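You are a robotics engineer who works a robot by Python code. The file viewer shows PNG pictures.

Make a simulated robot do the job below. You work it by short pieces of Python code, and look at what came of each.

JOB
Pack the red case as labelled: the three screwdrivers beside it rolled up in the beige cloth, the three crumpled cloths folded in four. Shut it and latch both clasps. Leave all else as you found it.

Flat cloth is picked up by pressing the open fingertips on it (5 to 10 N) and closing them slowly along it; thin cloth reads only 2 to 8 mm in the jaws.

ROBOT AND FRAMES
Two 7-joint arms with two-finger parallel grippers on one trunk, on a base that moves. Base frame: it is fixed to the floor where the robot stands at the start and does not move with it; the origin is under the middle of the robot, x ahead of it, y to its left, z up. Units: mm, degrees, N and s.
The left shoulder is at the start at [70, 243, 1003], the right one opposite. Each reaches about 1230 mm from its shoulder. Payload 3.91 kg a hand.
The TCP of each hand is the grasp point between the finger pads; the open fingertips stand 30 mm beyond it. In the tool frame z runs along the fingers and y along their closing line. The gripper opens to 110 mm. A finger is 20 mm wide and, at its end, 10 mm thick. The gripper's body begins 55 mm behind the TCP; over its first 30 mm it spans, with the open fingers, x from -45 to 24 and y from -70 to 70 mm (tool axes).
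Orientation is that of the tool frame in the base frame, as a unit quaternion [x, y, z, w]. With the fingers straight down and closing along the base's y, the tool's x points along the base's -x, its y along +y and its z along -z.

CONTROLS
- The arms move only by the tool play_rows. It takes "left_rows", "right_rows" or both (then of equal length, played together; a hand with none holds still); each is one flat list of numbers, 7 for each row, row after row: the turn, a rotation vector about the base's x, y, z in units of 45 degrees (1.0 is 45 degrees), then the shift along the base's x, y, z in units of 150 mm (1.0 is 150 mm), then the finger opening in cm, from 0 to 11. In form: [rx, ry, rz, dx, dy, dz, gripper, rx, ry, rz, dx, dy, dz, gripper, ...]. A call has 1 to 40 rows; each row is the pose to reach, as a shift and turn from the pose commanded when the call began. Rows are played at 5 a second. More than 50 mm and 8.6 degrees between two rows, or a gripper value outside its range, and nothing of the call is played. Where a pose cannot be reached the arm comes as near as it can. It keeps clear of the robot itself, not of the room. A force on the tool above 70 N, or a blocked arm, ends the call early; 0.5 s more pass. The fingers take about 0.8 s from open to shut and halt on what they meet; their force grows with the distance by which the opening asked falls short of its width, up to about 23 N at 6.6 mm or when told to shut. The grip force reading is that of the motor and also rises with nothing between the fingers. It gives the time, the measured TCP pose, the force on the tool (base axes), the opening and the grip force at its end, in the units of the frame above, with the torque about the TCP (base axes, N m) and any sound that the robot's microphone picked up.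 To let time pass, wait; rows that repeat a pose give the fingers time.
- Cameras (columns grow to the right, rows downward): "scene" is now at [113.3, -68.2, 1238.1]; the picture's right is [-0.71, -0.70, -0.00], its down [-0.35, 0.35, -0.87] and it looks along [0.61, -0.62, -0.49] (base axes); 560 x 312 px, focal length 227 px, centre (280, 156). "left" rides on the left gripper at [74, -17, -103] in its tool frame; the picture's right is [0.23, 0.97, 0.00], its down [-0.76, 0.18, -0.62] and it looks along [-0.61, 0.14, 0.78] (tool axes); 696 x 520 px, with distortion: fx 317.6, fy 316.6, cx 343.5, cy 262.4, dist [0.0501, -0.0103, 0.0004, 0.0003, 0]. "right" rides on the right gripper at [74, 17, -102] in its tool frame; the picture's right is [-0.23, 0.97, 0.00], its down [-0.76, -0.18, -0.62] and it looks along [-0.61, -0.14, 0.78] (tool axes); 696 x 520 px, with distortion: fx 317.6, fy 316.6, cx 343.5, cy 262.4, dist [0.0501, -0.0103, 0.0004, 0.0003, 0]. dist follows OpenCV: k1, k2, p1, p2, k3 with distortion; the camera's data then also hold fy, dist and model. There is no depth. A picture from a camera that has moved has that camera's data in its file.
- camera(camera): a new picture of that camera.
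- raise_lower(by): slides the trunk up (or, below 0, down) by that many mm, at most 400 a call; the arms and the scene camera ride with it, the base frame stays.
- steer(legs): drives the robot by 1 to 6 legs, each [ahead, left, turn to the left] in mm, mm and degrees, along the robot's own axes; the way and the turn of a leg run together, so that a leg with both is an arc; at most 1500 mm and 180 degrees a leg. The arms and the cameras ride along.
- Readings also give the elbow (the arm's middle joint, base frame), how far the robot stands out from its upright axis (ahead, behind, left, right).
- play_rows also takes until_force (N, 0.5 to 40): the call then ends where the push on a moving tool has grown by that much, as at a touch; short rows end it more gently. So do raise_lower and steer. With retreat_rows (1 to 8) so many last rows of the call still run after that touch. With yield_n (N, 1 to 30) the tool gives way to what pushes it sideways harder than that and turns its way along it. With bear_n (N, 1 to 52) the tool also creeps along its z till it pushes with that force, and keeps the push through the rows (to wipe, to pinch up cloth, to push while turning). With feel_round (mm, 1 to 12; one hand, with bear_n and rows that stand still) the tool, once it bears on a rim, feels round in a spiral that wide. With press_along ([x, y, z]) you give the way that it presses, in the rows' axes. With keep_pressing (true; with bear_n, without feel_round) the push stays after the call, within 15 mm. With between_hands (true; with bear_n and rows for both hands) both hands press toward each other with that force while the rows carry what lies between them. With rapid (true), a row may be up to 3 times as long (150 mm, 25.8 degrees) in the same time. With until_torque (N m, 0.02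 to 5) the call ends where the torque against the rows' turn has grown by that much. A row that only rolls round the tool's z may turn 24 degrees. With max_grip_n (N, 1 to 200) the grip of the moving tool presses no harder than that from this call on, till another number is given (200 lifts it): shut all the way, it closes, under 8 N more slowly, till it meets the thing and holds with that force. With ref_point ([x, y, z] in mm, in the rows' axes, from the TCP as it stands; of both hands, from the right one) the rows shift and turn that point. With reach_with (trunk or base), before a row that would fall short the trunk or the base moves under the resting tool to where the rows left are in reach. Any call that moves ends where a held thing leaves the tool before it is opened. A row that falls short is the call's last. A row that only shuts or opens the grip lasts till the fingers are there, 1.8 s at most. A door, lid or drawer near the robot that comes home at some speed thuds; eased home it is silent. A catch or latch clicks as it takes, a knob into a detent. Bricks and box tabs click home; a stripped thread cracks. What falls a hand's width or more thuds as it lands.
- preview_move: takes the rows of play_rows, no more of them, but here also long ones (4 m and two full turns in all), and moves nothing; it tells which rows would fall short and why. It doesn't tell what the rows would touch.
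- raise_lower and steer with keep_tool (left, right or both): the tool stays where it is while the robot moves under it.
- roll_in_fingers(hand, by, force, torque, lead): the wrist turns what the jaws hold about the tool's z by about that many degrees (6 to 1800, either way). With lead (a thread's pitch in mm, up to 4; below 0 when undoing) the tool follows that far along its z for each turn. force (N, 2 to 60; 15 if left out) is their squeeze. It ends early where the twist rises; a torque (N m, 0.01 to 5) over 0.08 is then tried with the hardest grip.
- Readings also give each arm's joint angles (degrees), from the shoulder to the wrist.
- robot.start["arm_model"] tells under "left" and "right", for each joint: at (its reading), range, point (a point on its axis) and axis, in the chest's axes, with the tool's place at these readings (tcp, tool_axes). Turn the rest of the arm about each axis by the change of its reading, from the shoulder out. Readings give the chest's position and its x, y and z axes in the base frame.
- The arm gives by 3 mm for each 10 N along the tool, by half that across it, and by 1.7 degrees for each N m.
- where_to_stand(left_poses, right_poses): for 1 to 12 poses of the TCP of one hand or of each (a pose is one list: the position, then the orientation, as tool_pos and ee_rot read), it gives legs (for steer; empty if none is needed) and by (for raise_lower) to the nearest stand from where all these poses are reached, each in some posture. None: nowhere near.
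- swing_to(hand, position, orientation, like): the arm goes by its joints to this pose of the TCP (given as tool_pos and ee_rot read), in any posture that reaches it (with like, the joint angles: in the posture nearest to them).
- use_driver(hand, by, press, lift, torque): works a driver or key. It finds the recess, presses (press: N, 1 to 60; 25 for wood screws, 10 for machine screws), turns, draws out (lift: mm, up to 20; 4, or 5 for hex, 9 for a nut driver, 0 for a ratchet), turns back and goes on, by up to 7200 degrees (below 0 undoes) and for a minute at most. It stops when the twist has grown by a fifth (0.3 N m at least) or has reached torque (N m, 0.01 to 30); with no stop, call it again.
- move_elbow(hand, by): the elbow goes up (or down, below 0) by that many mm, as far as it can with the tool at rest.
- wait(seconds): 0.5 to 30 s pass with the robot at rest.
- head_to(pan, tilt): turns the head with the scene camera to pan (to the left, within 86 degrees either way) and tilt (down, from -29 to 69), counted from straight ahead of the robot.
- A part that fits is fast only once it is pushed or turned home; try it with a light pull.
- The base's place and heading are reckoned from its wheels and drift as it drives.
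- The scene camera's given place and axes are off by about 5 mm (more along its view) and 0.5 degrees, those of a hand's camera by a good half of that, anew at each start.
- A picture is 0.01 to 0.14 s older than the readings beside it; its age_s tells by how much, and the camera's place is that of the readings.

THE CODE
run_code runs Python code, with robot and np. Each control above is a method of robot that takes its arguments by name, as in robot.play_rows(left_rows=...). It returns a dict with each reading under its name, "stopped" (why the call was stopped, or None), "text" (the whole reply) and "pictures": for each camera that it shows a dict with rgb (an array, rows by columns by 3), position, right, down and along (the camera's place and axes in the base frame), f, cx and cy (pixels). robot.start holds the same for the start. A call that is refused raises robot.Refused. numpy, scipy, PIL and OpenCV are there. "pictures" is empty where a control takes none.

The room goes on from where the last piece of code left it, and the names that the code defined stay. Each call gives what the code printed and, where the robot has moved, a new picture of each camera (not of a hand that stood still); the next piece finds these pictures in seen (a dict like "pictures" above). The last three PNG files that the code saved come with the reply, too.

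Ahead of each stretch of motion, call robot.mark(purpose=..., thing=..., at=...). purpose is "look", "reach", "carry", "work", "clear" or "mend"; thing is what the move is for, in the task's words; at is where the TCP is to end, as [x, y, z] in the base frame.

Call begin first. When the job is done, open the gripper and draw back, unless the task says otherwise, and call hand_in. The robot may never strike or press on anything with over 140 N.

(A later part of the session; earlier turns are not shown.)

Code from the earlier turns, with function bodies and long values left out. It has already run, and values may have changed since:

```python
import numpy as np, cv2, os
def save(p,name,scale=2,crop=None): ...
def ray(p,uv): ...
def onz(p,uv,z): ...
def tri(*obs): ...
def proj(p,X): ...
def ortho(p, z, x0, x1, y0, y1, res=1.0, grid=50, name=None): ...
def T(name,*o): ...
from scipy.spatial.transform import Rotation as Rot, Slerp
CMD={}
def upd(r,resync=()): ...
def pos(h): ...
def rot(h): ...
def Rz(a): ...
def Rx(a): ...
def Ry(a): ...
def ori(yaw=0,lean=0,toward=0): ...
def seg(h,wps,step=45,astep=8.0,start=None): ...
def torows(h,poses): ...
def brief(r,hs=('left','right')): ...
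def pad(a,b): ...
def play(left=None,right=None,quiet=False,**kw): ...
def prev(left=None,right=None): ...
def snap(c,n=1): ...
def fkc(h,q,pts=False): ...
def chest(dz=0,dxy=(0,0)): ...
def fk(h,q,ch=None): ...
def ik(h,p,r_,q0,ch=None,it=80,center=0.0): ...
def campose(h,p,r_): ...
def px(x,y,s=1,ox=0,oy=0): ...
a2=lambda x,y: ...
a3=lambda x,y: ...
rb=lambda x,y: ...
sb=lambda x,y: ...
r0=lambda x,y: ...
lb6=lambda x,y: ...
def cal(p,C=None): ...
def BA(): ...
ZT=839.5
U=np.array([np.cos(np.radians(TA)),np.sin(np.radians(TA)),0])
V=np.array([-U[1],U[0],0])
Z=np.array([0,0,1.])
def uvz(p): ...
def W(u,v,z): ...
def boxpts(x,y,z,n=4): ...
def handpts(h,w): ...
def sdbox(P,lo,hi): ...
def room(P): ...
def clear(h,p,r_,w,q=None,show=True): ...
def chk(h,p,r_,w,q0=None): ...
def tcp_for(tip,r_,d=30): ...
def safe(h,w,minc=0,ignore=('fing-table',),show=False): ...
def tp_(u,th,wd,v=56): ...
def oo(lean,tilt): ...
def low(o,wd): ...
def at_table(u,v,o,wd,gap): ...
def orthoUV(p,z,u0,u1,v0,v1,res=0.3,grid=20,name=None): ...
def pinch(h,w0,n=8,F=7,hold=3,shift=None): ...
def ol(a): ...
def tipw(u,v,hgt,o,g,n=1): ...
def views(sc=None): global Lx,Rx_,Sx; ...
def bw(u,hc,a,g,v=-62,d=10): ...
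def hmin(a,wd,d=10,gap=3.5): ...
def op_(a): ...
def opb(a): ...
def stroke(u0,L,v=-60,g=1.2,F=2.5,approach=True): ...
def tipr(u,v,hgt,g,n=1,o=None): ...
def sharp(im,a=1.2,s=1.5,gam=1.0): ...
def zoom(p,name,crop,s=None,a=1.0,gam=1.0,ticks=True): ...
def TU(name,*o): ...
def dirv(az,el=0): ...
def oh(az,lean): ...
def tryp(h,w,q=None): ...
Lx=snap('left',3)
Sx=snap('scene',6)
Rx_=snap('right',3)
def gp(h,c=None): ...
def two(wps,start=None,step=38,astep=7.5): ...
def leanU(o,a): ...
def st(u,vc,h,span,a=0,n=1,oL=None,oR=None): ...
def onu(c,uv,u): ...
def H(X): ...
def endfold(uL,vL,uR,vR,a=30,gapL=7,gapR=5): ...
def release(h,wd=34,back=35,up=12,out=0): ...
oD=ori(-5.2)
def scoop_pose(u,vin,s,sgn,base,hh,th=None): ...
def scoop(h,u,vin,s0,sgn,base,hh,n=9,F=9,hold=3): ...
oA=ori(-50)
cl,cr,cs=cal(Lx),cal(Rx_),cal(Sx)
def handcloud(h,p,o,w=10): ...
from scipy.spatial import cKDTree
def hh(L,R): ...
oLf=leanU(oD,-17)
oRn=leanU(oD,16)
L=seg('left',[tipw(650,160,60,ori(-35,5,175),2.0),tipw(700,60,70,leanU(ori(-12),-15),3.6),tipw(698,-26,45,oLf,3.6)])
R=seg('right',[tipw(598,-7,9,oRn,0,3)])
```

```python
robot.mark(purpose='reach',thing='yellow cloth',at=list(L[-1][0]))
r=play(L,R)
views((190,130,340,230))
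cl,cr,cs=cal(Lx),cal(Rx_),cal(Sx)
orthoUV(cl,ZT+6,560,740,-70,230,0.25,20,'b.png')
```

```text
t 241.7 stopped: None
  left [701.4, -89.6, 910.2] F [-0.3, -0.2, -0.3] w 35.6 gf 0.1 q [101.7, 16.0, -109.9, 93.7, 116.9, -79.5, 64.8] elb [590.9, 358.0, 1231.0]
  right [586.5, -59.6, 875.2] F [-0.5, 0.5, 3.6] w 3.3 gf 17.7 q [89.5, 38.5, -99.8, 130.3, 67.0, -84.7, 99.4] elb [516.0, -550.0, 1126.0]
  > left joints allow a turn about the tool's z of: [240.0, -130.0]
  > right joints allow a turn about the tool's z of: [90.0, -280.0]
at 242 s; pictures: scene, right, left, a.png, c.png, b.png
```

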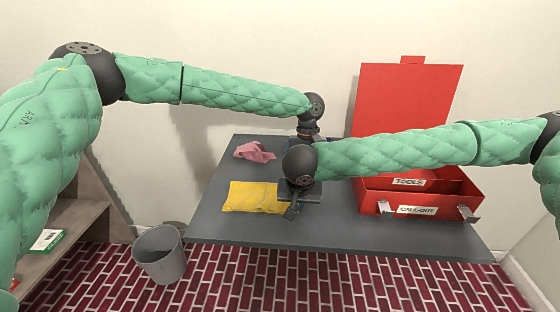

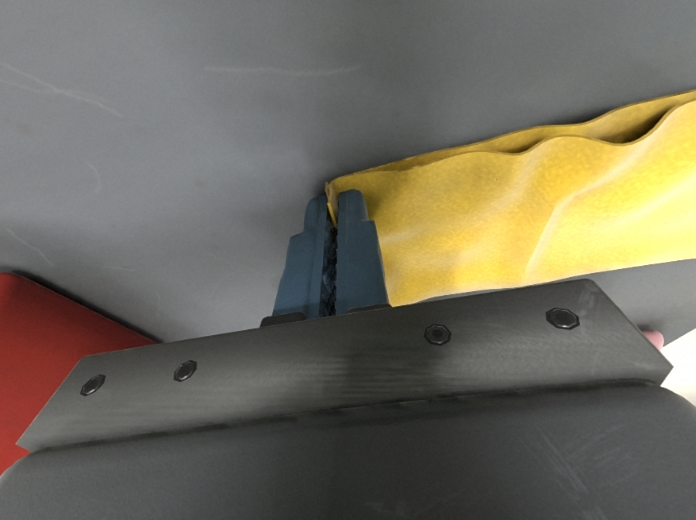

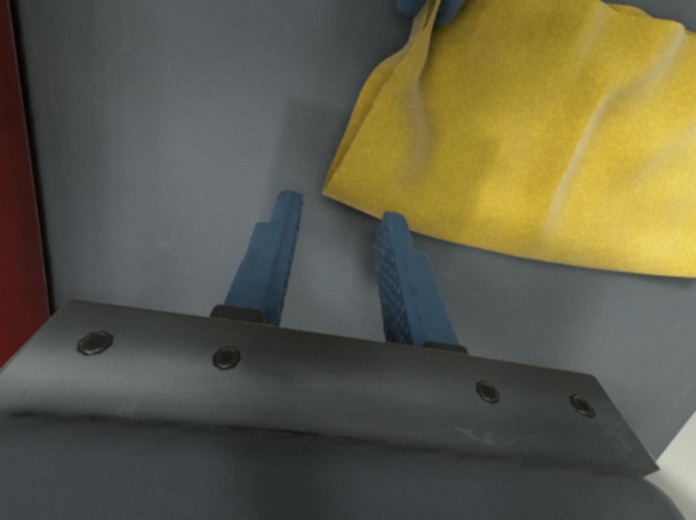

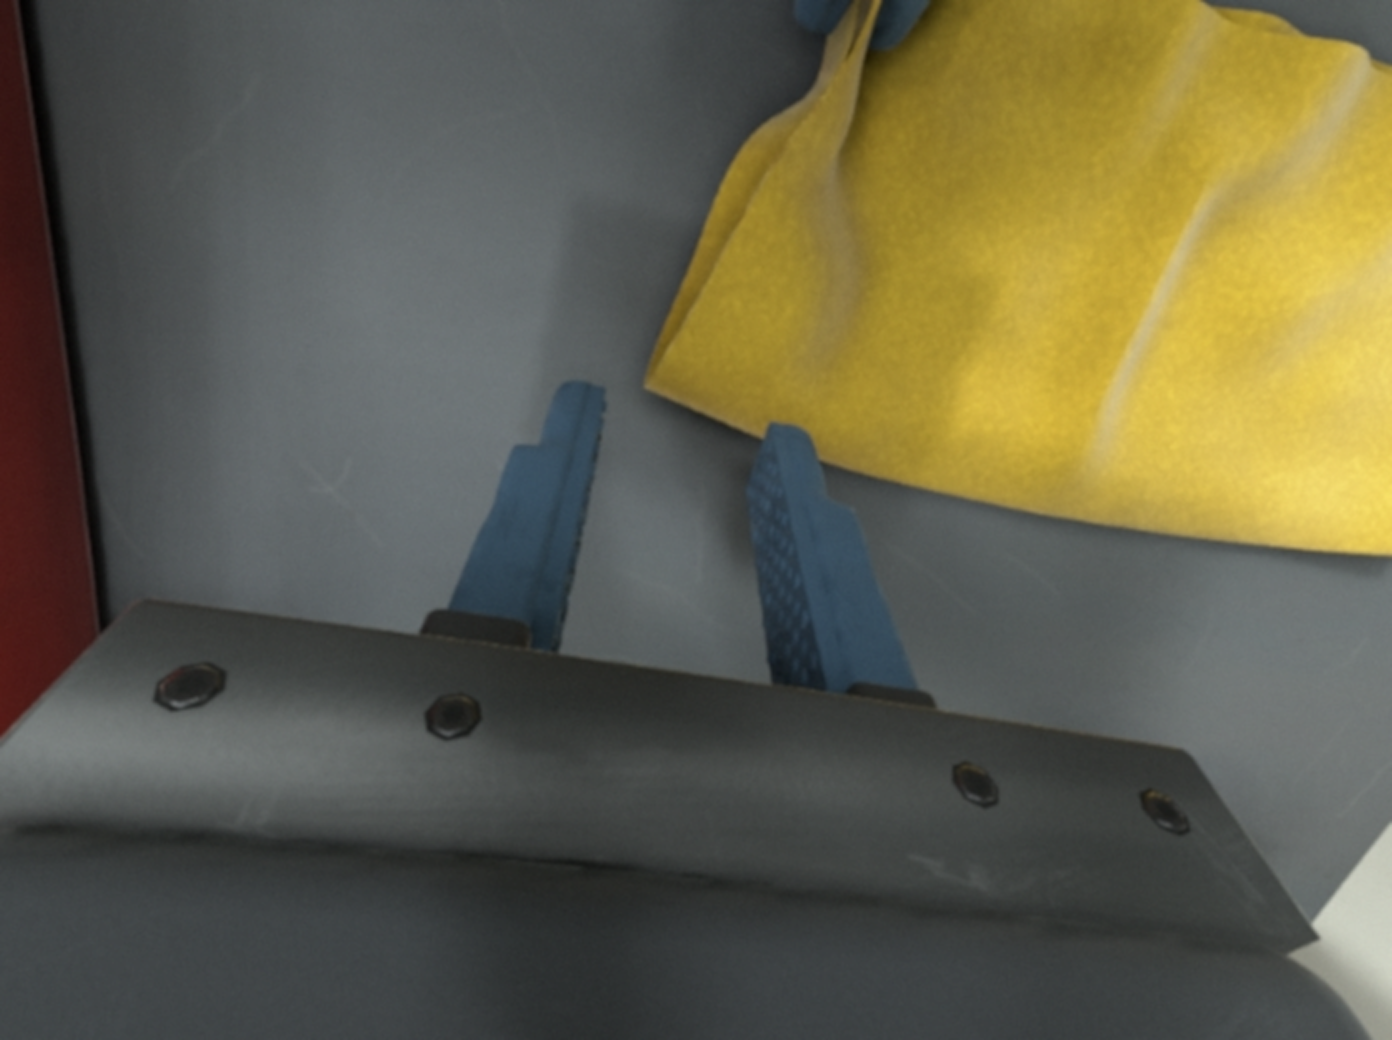

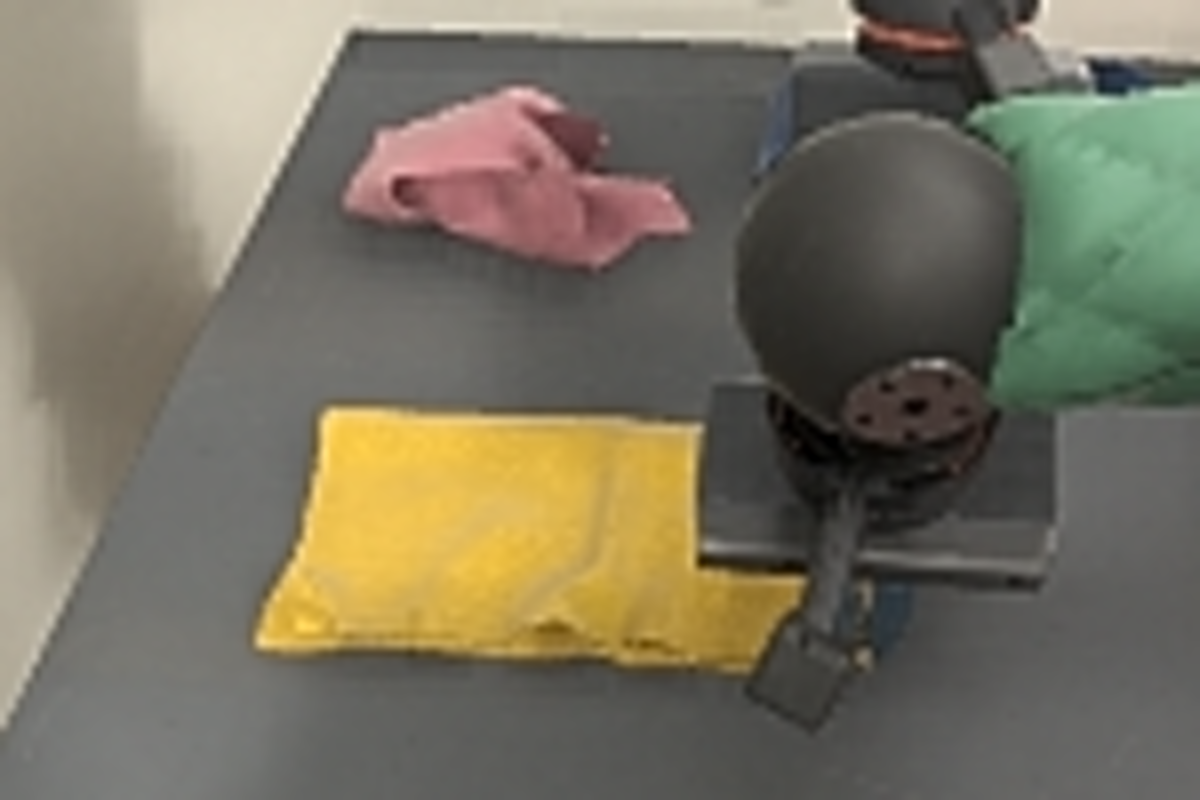

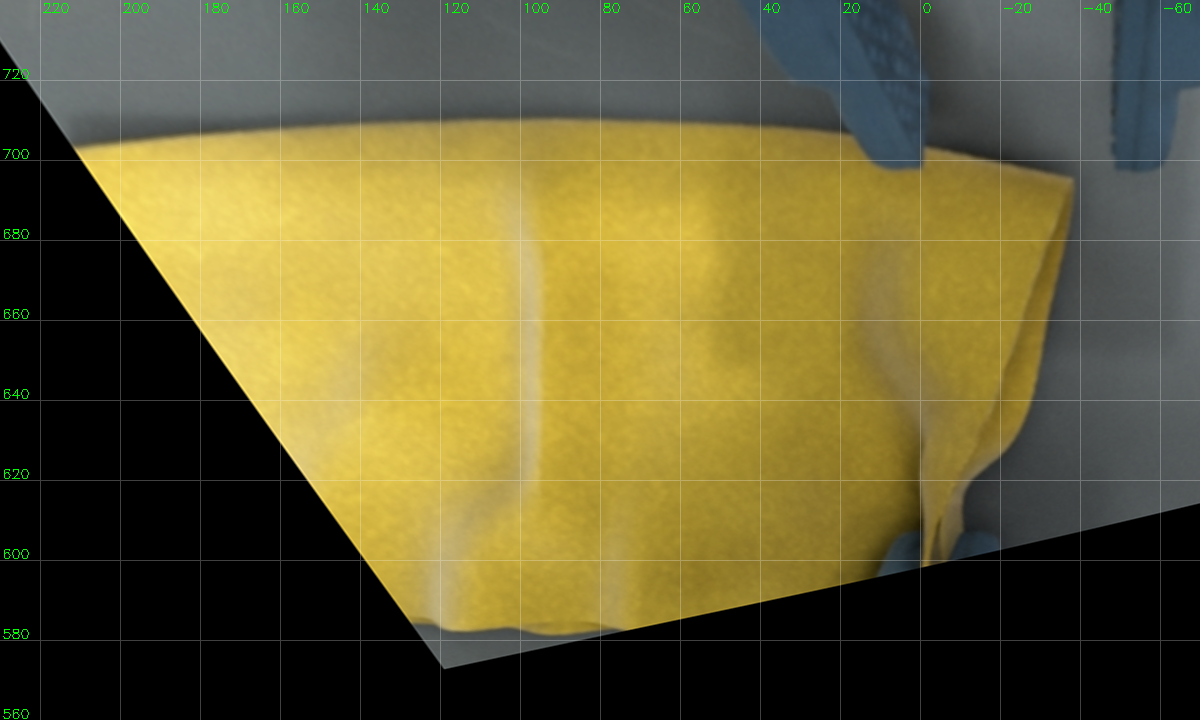

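```python
oLf=leanU(oD,-19)
p,o,g=scoop_pose(686,-7,37,1,oLf,9)
L=seg('left',[(p,o,g,3)])
w=scoop('left',686,-7,37,1,oLf,9,n=9,hold=3)
print(hh(L+w,[CMD['right']+(0,)]));safe('left',L+w,10)
r=play(L)
r=play(left=w,bear_n=7)
views((190,130,340,230));zoom(Lx,'b.png',(260,60,460,330),a=1.3,gam=1.0)
```

```text
(14, 12)
left rows 15 worst ('body-table', np.float64(66.78108516687735), 12) ikerr 0.2 qend [ 102.   14. -113.   94.  116.  -83.   67.]
t 242.8 stopped: None
  left [690.5, -89.6, 872.8] F [0.0, -0.1, -0.5] w 35.6 gf 0.1 q [100.2, 14.4, -112.3, 93.4, 116.1, -79.7, 66.1] elb [596.0, 343.0, 1217.0]
  > left joints allow a turn about the tool's z of: [240.0, -130.0]
t 245.5 stopped: None
  left [691.2, -74.1, 872.4] F [-1.0, -3.9, 7.5] w 3.0 gf 9.8 q [100.8, 14.4, -113.4, 93.5, 115.6, -82.2, 67.1] elb [596.0, 344.0, 1222.0]
  > left joints allow a turn about the tool's z of: [240.0, -120.0]
at 245 s; pictures: scene, left, a.png, c.png, b.png
```

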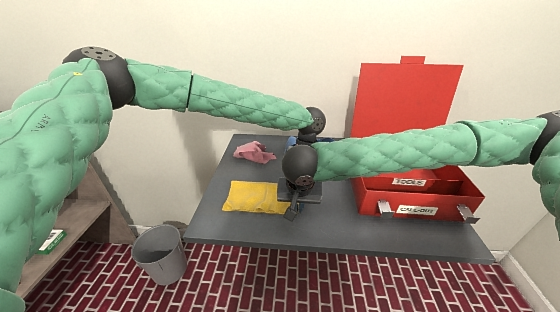

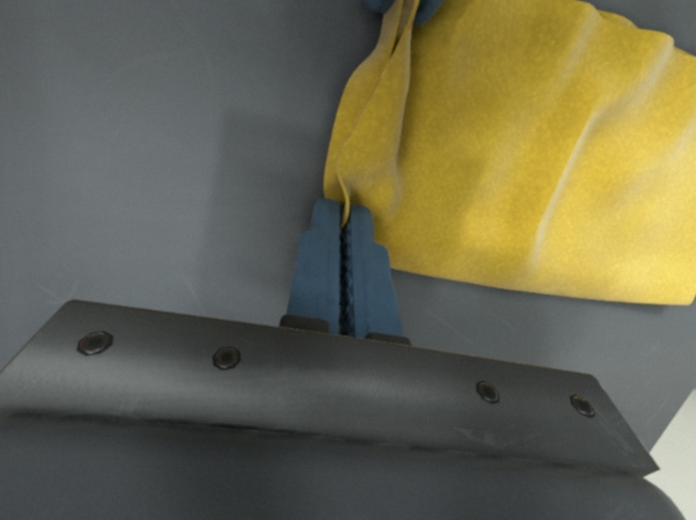

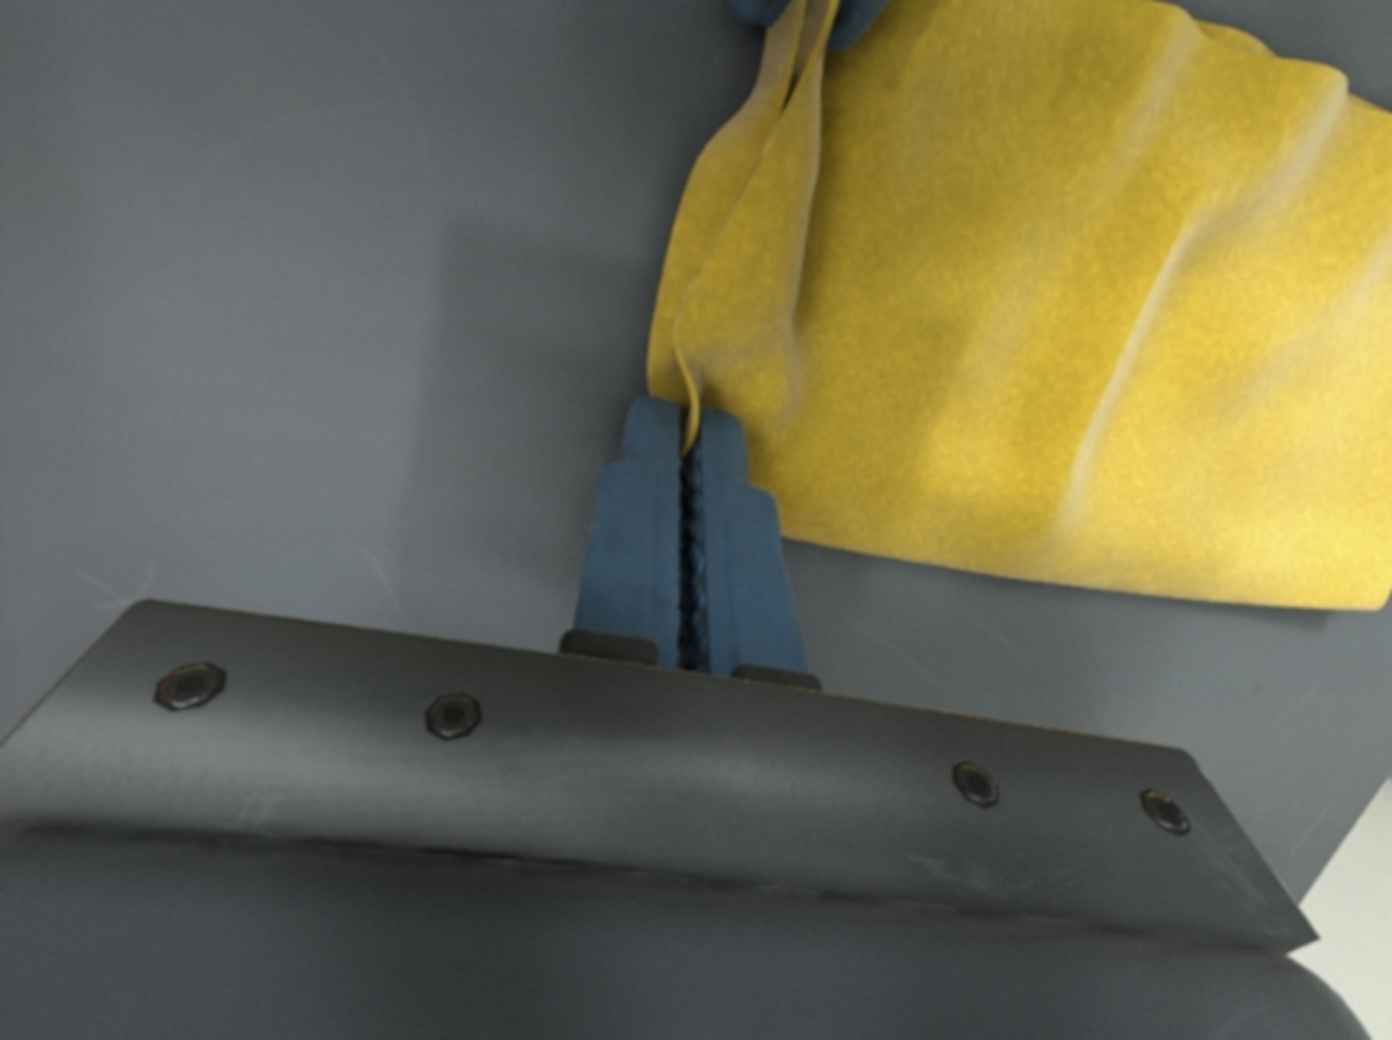

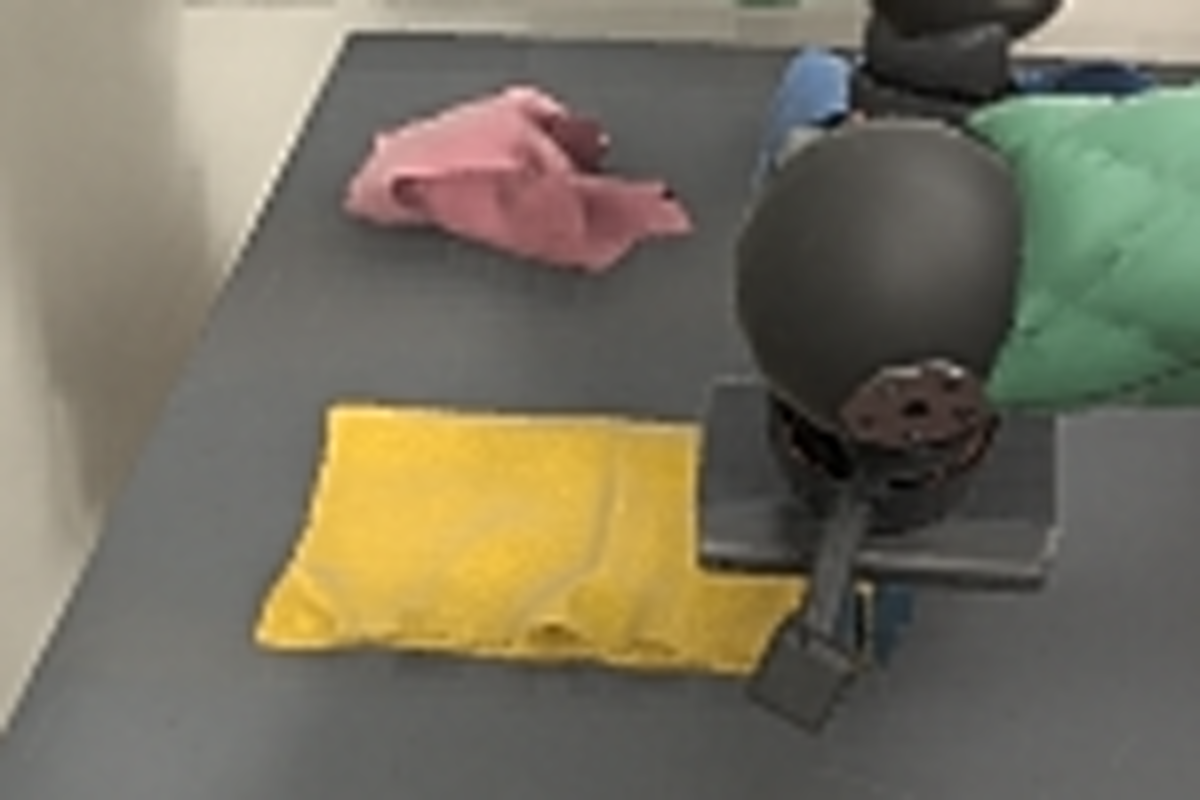

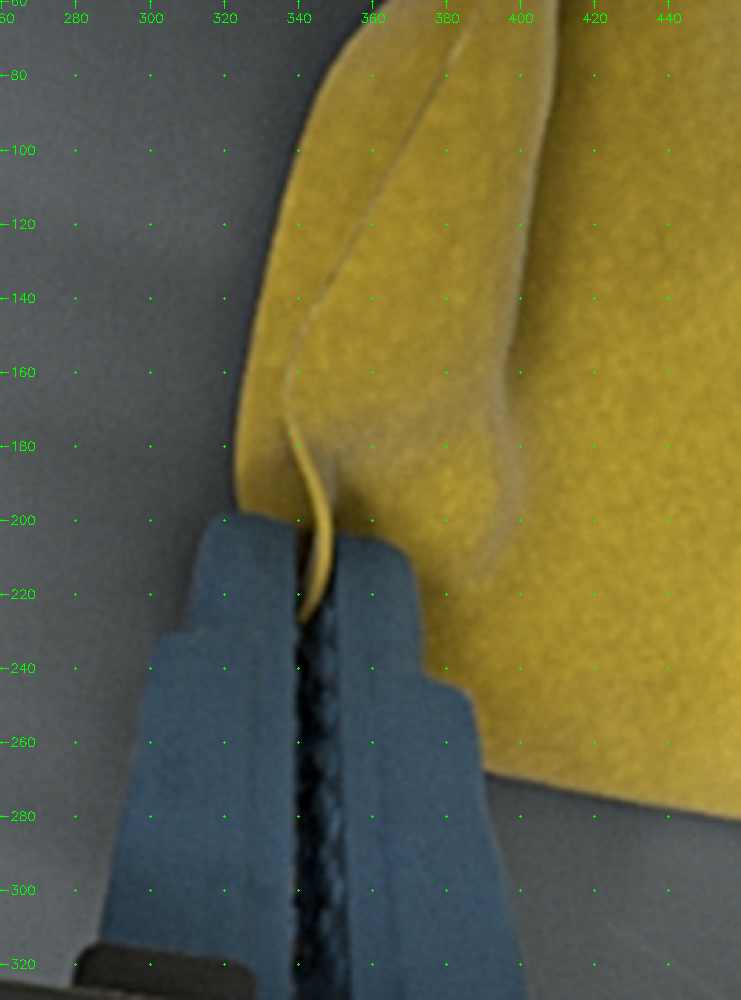

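```python
cl,cr,cs=cal(Lx),cal(Rx_),cal(Sx)
print('D',H(onz(cs,(190+255/8-.5,130+642/8-.5),ZT+2)),'far',H(onz(cs,(190+330/8-.5,130+408/8-.5),ZT+10)),H(onz(cl,(690,304),ZT+8)))
def tip(h): p,o=CMD[h];return H(p+o.apply([0,0,30]))
print(tip('left'),tip('right'))
def leanV(o,a): return Rot.from_rotvec(-U*np.radians(a))*o   # a>0: the hand leans toward +v
def arc2(h,o,u0,u1,v0,v1,hmax,hend,aend=28,n=12):
    w=[]
    for i in range(1,n+1):
        t=i/n;ph=np.pi*t
        f=0.45*t+0.55*(1-np.cos(ph))/2
        oo=leanV(o,aend*t)
        hh_=7+(hend-7)*t+(hmax-10)*np.sin(ph)**1.0
        w.append((tcp_for(W(u0+(u1-u0)*t,v0+(v1-v0)*f,ZT+hh_),oo),oo,0.0))
    return w
oLf=leanU(oD,-21);oRn=leanU(oD,17)
L=arc2('left',oLf,686,688,-7,200,98,20)
R=arc2('right',oRn,598,596,-7,188,92,18)
print(hh(L,R));safe('left',L,10);safe('right',R,10)
print([ (H(a[0]+a[1].apply([0,0,30]))) for a in R]); print(L[-1][0][2]+low(L[-1][1],3)-ZT,R[-1][0][2]+low(R[-1][1],3)-ZT)
prev(L,R)
```

```text
D [580.  216.5   2. ] far [700.6 218.7  10. ] [703.7 222.2   8. ]
[685.3  -7.8   4.7] [598.  -7.   9.]
(24, 0)
left rows 12 worst ('body-table', np.float64(49.066935769660404), 11) ikerr 0.0 qend [  92.   45. -103.  100.  125.  -75.   36.]
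right rows 12 worst ('body-table', np.float64(56.81574098843828), 11) ikerr 0.0 qend [  95.    4. -104.  106.   81. -106.  102.]
[array([597.8,   2.1,  29.1]), array([597.7,  14.8,  49.8]), array([597.5,  30.6,  67.7]), array([597.3,  49.1,  81.7]), array([597.2,  69.3,  90.8]), array([597. ,  90.5,  94.5]), array([596.8, 111.7,  92.6]), array([596.7, 131.9,  85.3]), array([596.5, 150.4,  73.2]), array([596.3, 166.2,  57.2]), array([596.2, 178.9,  38.3]), array([596., 188.,  18.])]
11.436875843874077 10.019588098912322
every row is in reach
at 245 s; pictures: scene
```

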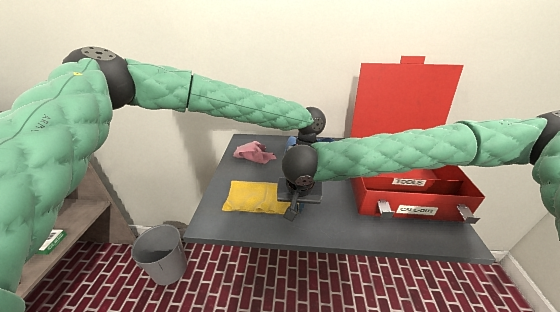

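```python
L=arc2('left',oLf,686,689,-7,203,96,20,25)
R=arc2('right',oRn,598,597,-7,191,90,18,25)
print(hh(L,R))
robot.mark(purpose='work',thing='yellow cloth',at=list(R[-1][0]))
r=play(L,R)
views((190,130,340,230))
cl,cr,cs=cal(Lx),cal(Rx_),cal(Sx)
```

```text
(24, 0)
Traceback (most recent call last):
  File "code96", line 5, in <module>
    r=play(L,R)
  File "code8", line 60, in play
    r=robot.play_rows(**a,**kw)
Refused: row 1 steps farther than a row can; nothing moved
at 245 s; pictures: scene
```

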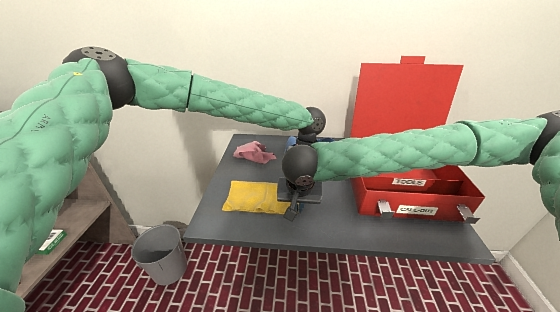

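```python
def blend(h,w,n=4):
    """ease from the present orientation into the path's"""
    d=(CMD[h][1]*w[0][1].inv()).as_rotvec();out=[]
    for i,(p,o,g) in enumerate(w):
        f=max(0,1-(i+1)/n);o2=Rot.from_rotvec(d*f)*o
        out.append((p+o.apply([0,0,30])-o2.apply([0,0,30]),o2,g))
    return out
L=blend('left',L);R=blend('right',R)
print(hh(L,R))
r=play(L,R)
views((190,130,340,230))
cl,cr,cs=cal(Lx),cal(Rx_),cal(Sx)
```

```text
(17, 0)
t 249.0 stopped: None
  left [715.6, 152.1, 882.3] F [-0.6, 0.4, -0.4] w 3.0 gf 9.8 q [93.3, 44.6, -104.4, 100.0, 122.9, -75.7, 37.4] elb [480.0, 597.0, 1149.0]
  right [603.9, 150.2, 880.1] F [0.1, 0.0, 0.2] w 3.3 gf 18.0 q [100.1, 3.3, -109.3, 106.6, 84.5, -97.2, 103.5] elb [606.0, -238.0, 1218.0]
  > left joints allow a turn about the tool's z of: [210.0, -160.0]
  > right joints allow a turn about the tool's z of: [70.0, -270.0]
at 249 s; pictures: scene, right, left, a.png, b.png, c.png
```

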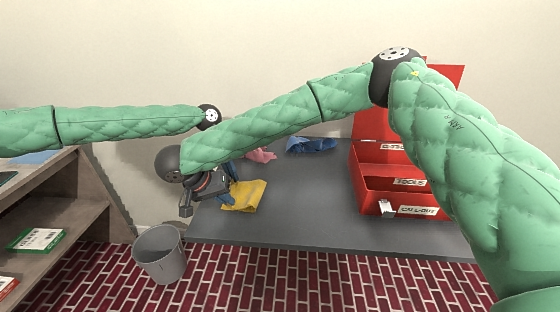

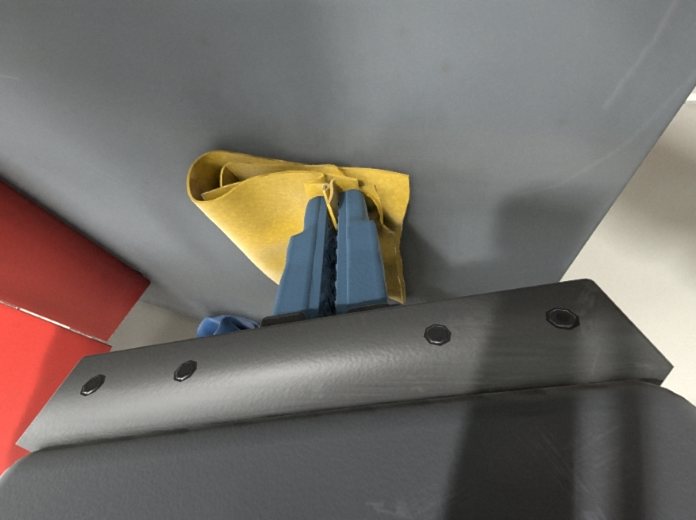

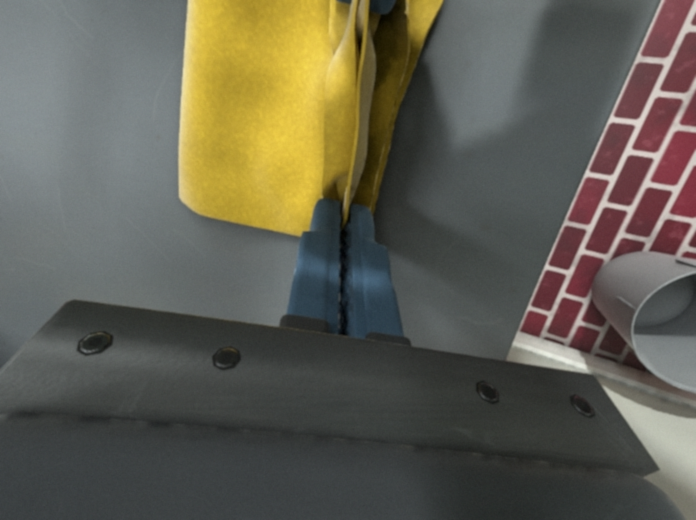

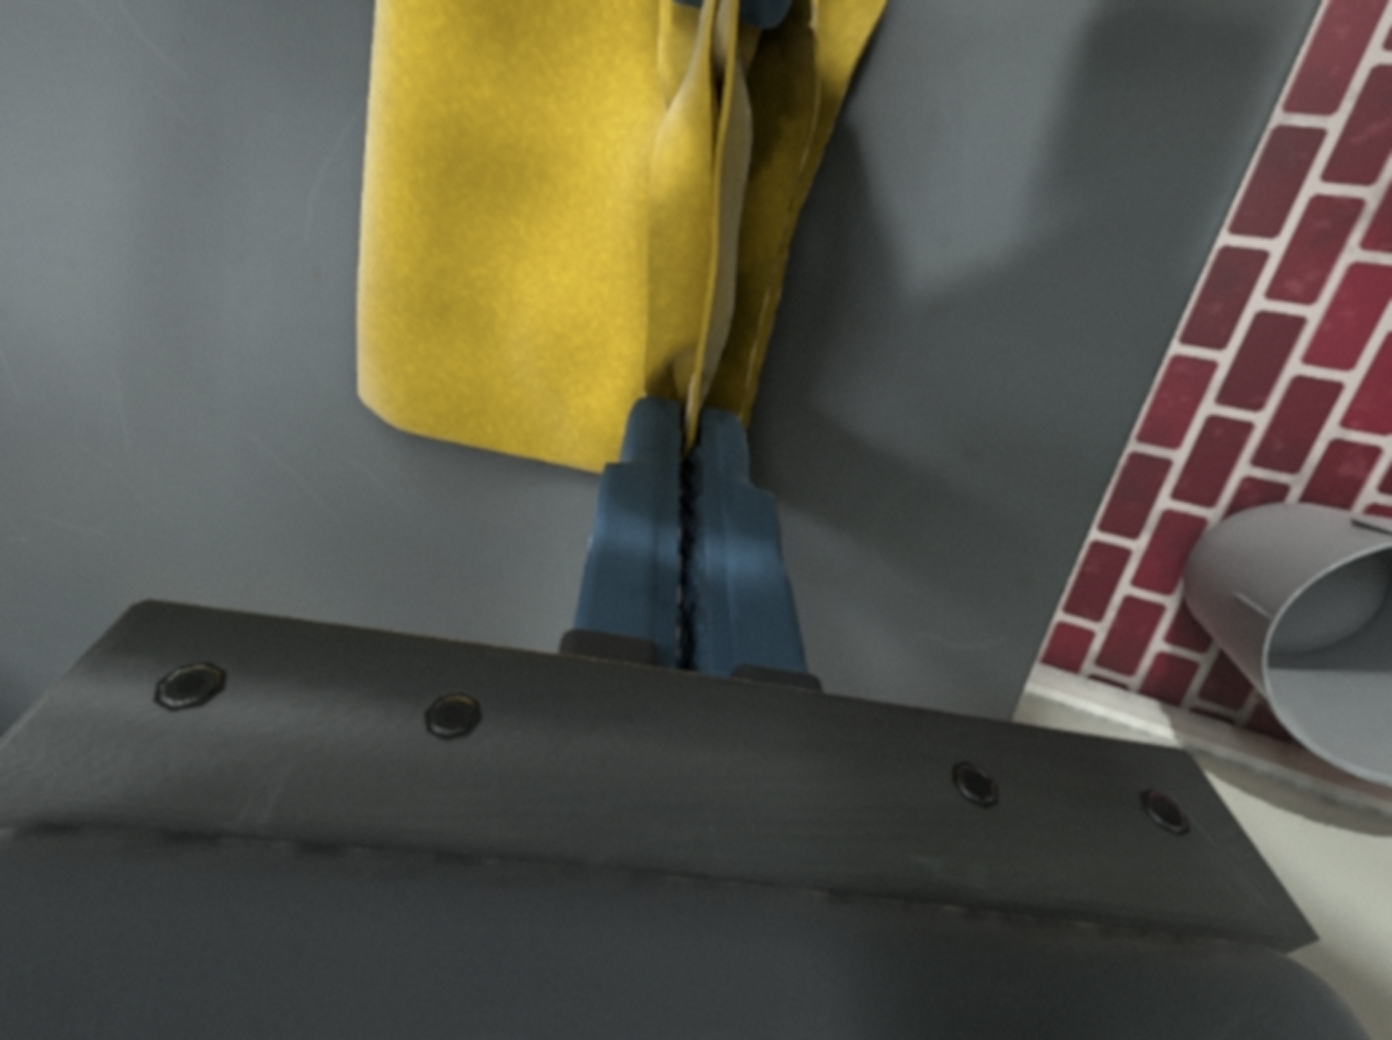

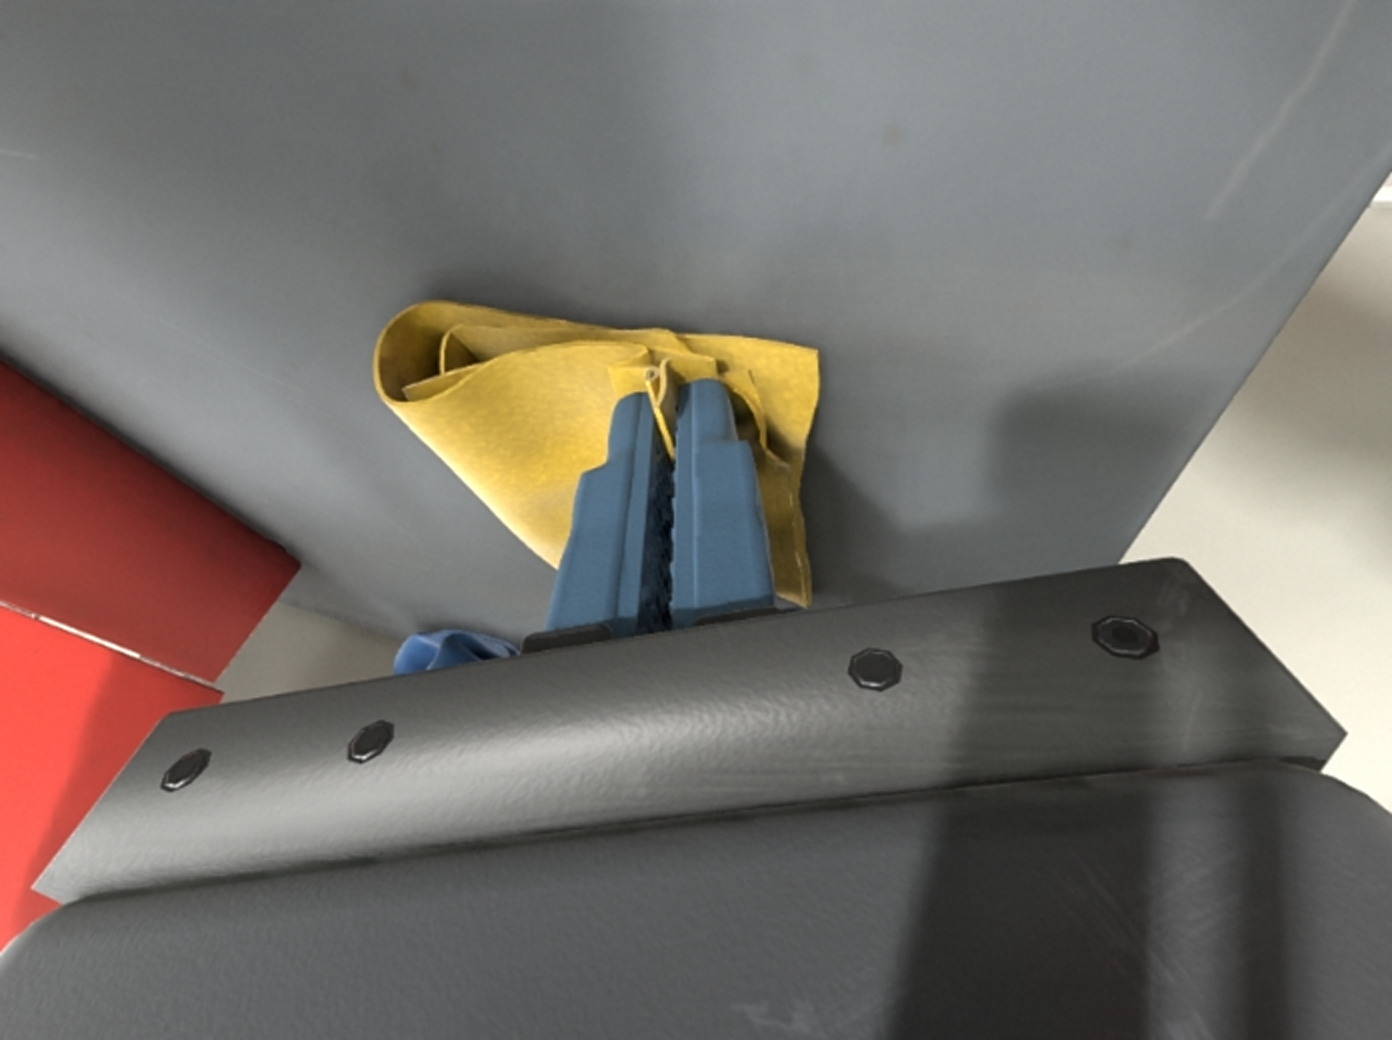

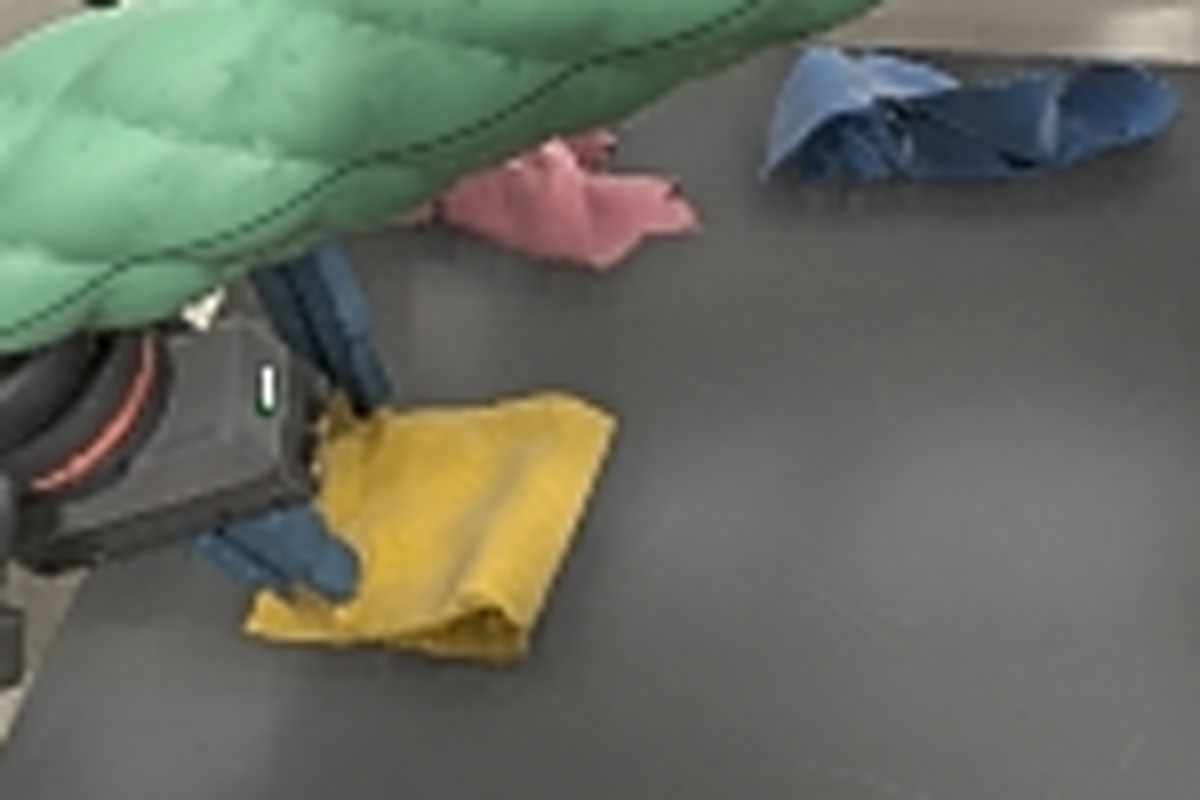

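```python
print('D',H(onz(cr,(409,174.5),ZT+2)),'far',H(onz(cr,(404,302),ZT+3)))
def release2(h,d,wd=30,back=28,up=14,pre=4):
    p,o=CMD[h];y=o.apply([0,1,0]);y=y if y[2]>0 else -y
    p1=p+y*(wd/2-1)+d*pre
    p2=p1+d*back+Z*up
    return [(p1,o,wd/10,3),(p2,o,wd/10,2)]
L=seg('left',release2('left',V,pre=6)+[tipw(740,240,90,leanU(ori(10),-12),3.0),tipw(850,235,110,ori(32),3.0),tipw(900,236,90,ori(40),3.0)])
R=seg('right',release2('right',V,pre=6)+[tipw(590,205,75,leanV(leanU(oD,12),10),3.4),tipw(635,130,85,oD,4.6)])
print(len(L),len(R),hh(L,R));safe('left',L,10);safe('right',R,10)
robot.mark(purpose='clear',thing='yellow cloth',at=list(R[-1][0]))
r=play(L,R)
views((190,130,340,230))
cl,cr,cs=cal(Lx),cal(Rx_),cal(Sx)
orthoUV(cr,ZT+8,550,740,60,260,0.2,20,'a.png')
```

```text
D [585.  221.3   2. ] far [710. 211.   3.]
16 10 (2, 8)
left rows 16 worst ('body-table', np.float64(55.1868056677431), 0) ikerr 0.2 qend [ 105.   29. -113.   79.  106.  -78.   86.]
right rows 10 worst ('body-table', np.float64(63.19353557509055), 0) ikerr 0.4 qend [ 97.  24. -96. 111.  94. -84.  92.]
t 253.3 stopped: None
  left [916.5, 153.8, 956.9] F [-0.1, 0.0, -0.6] w 30.0 gf 0.1 q [104.8, 29.0, -113.4, 78.8, 106.3, -77.4, 85.2] elb [547.0, 475.0, 1247.0]
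  right [644.3, 73.4, 950.7] F [-0.2, 0.2, 0.5] w 46.2 gf 0.1 q [96.0, 23.3, -96.2, 110.7, 93.6, -84.3, 92.1] elb [579.0, -422.0, 1186.0]
  > left joints allow a turn about the tool's z of: [250.0, -100.0]
  > right joints allow a turn about the tool's z of: [80.0, -260.0]
at 253 s; pictures: scene, right, left, b.png, c.png, a.png
```

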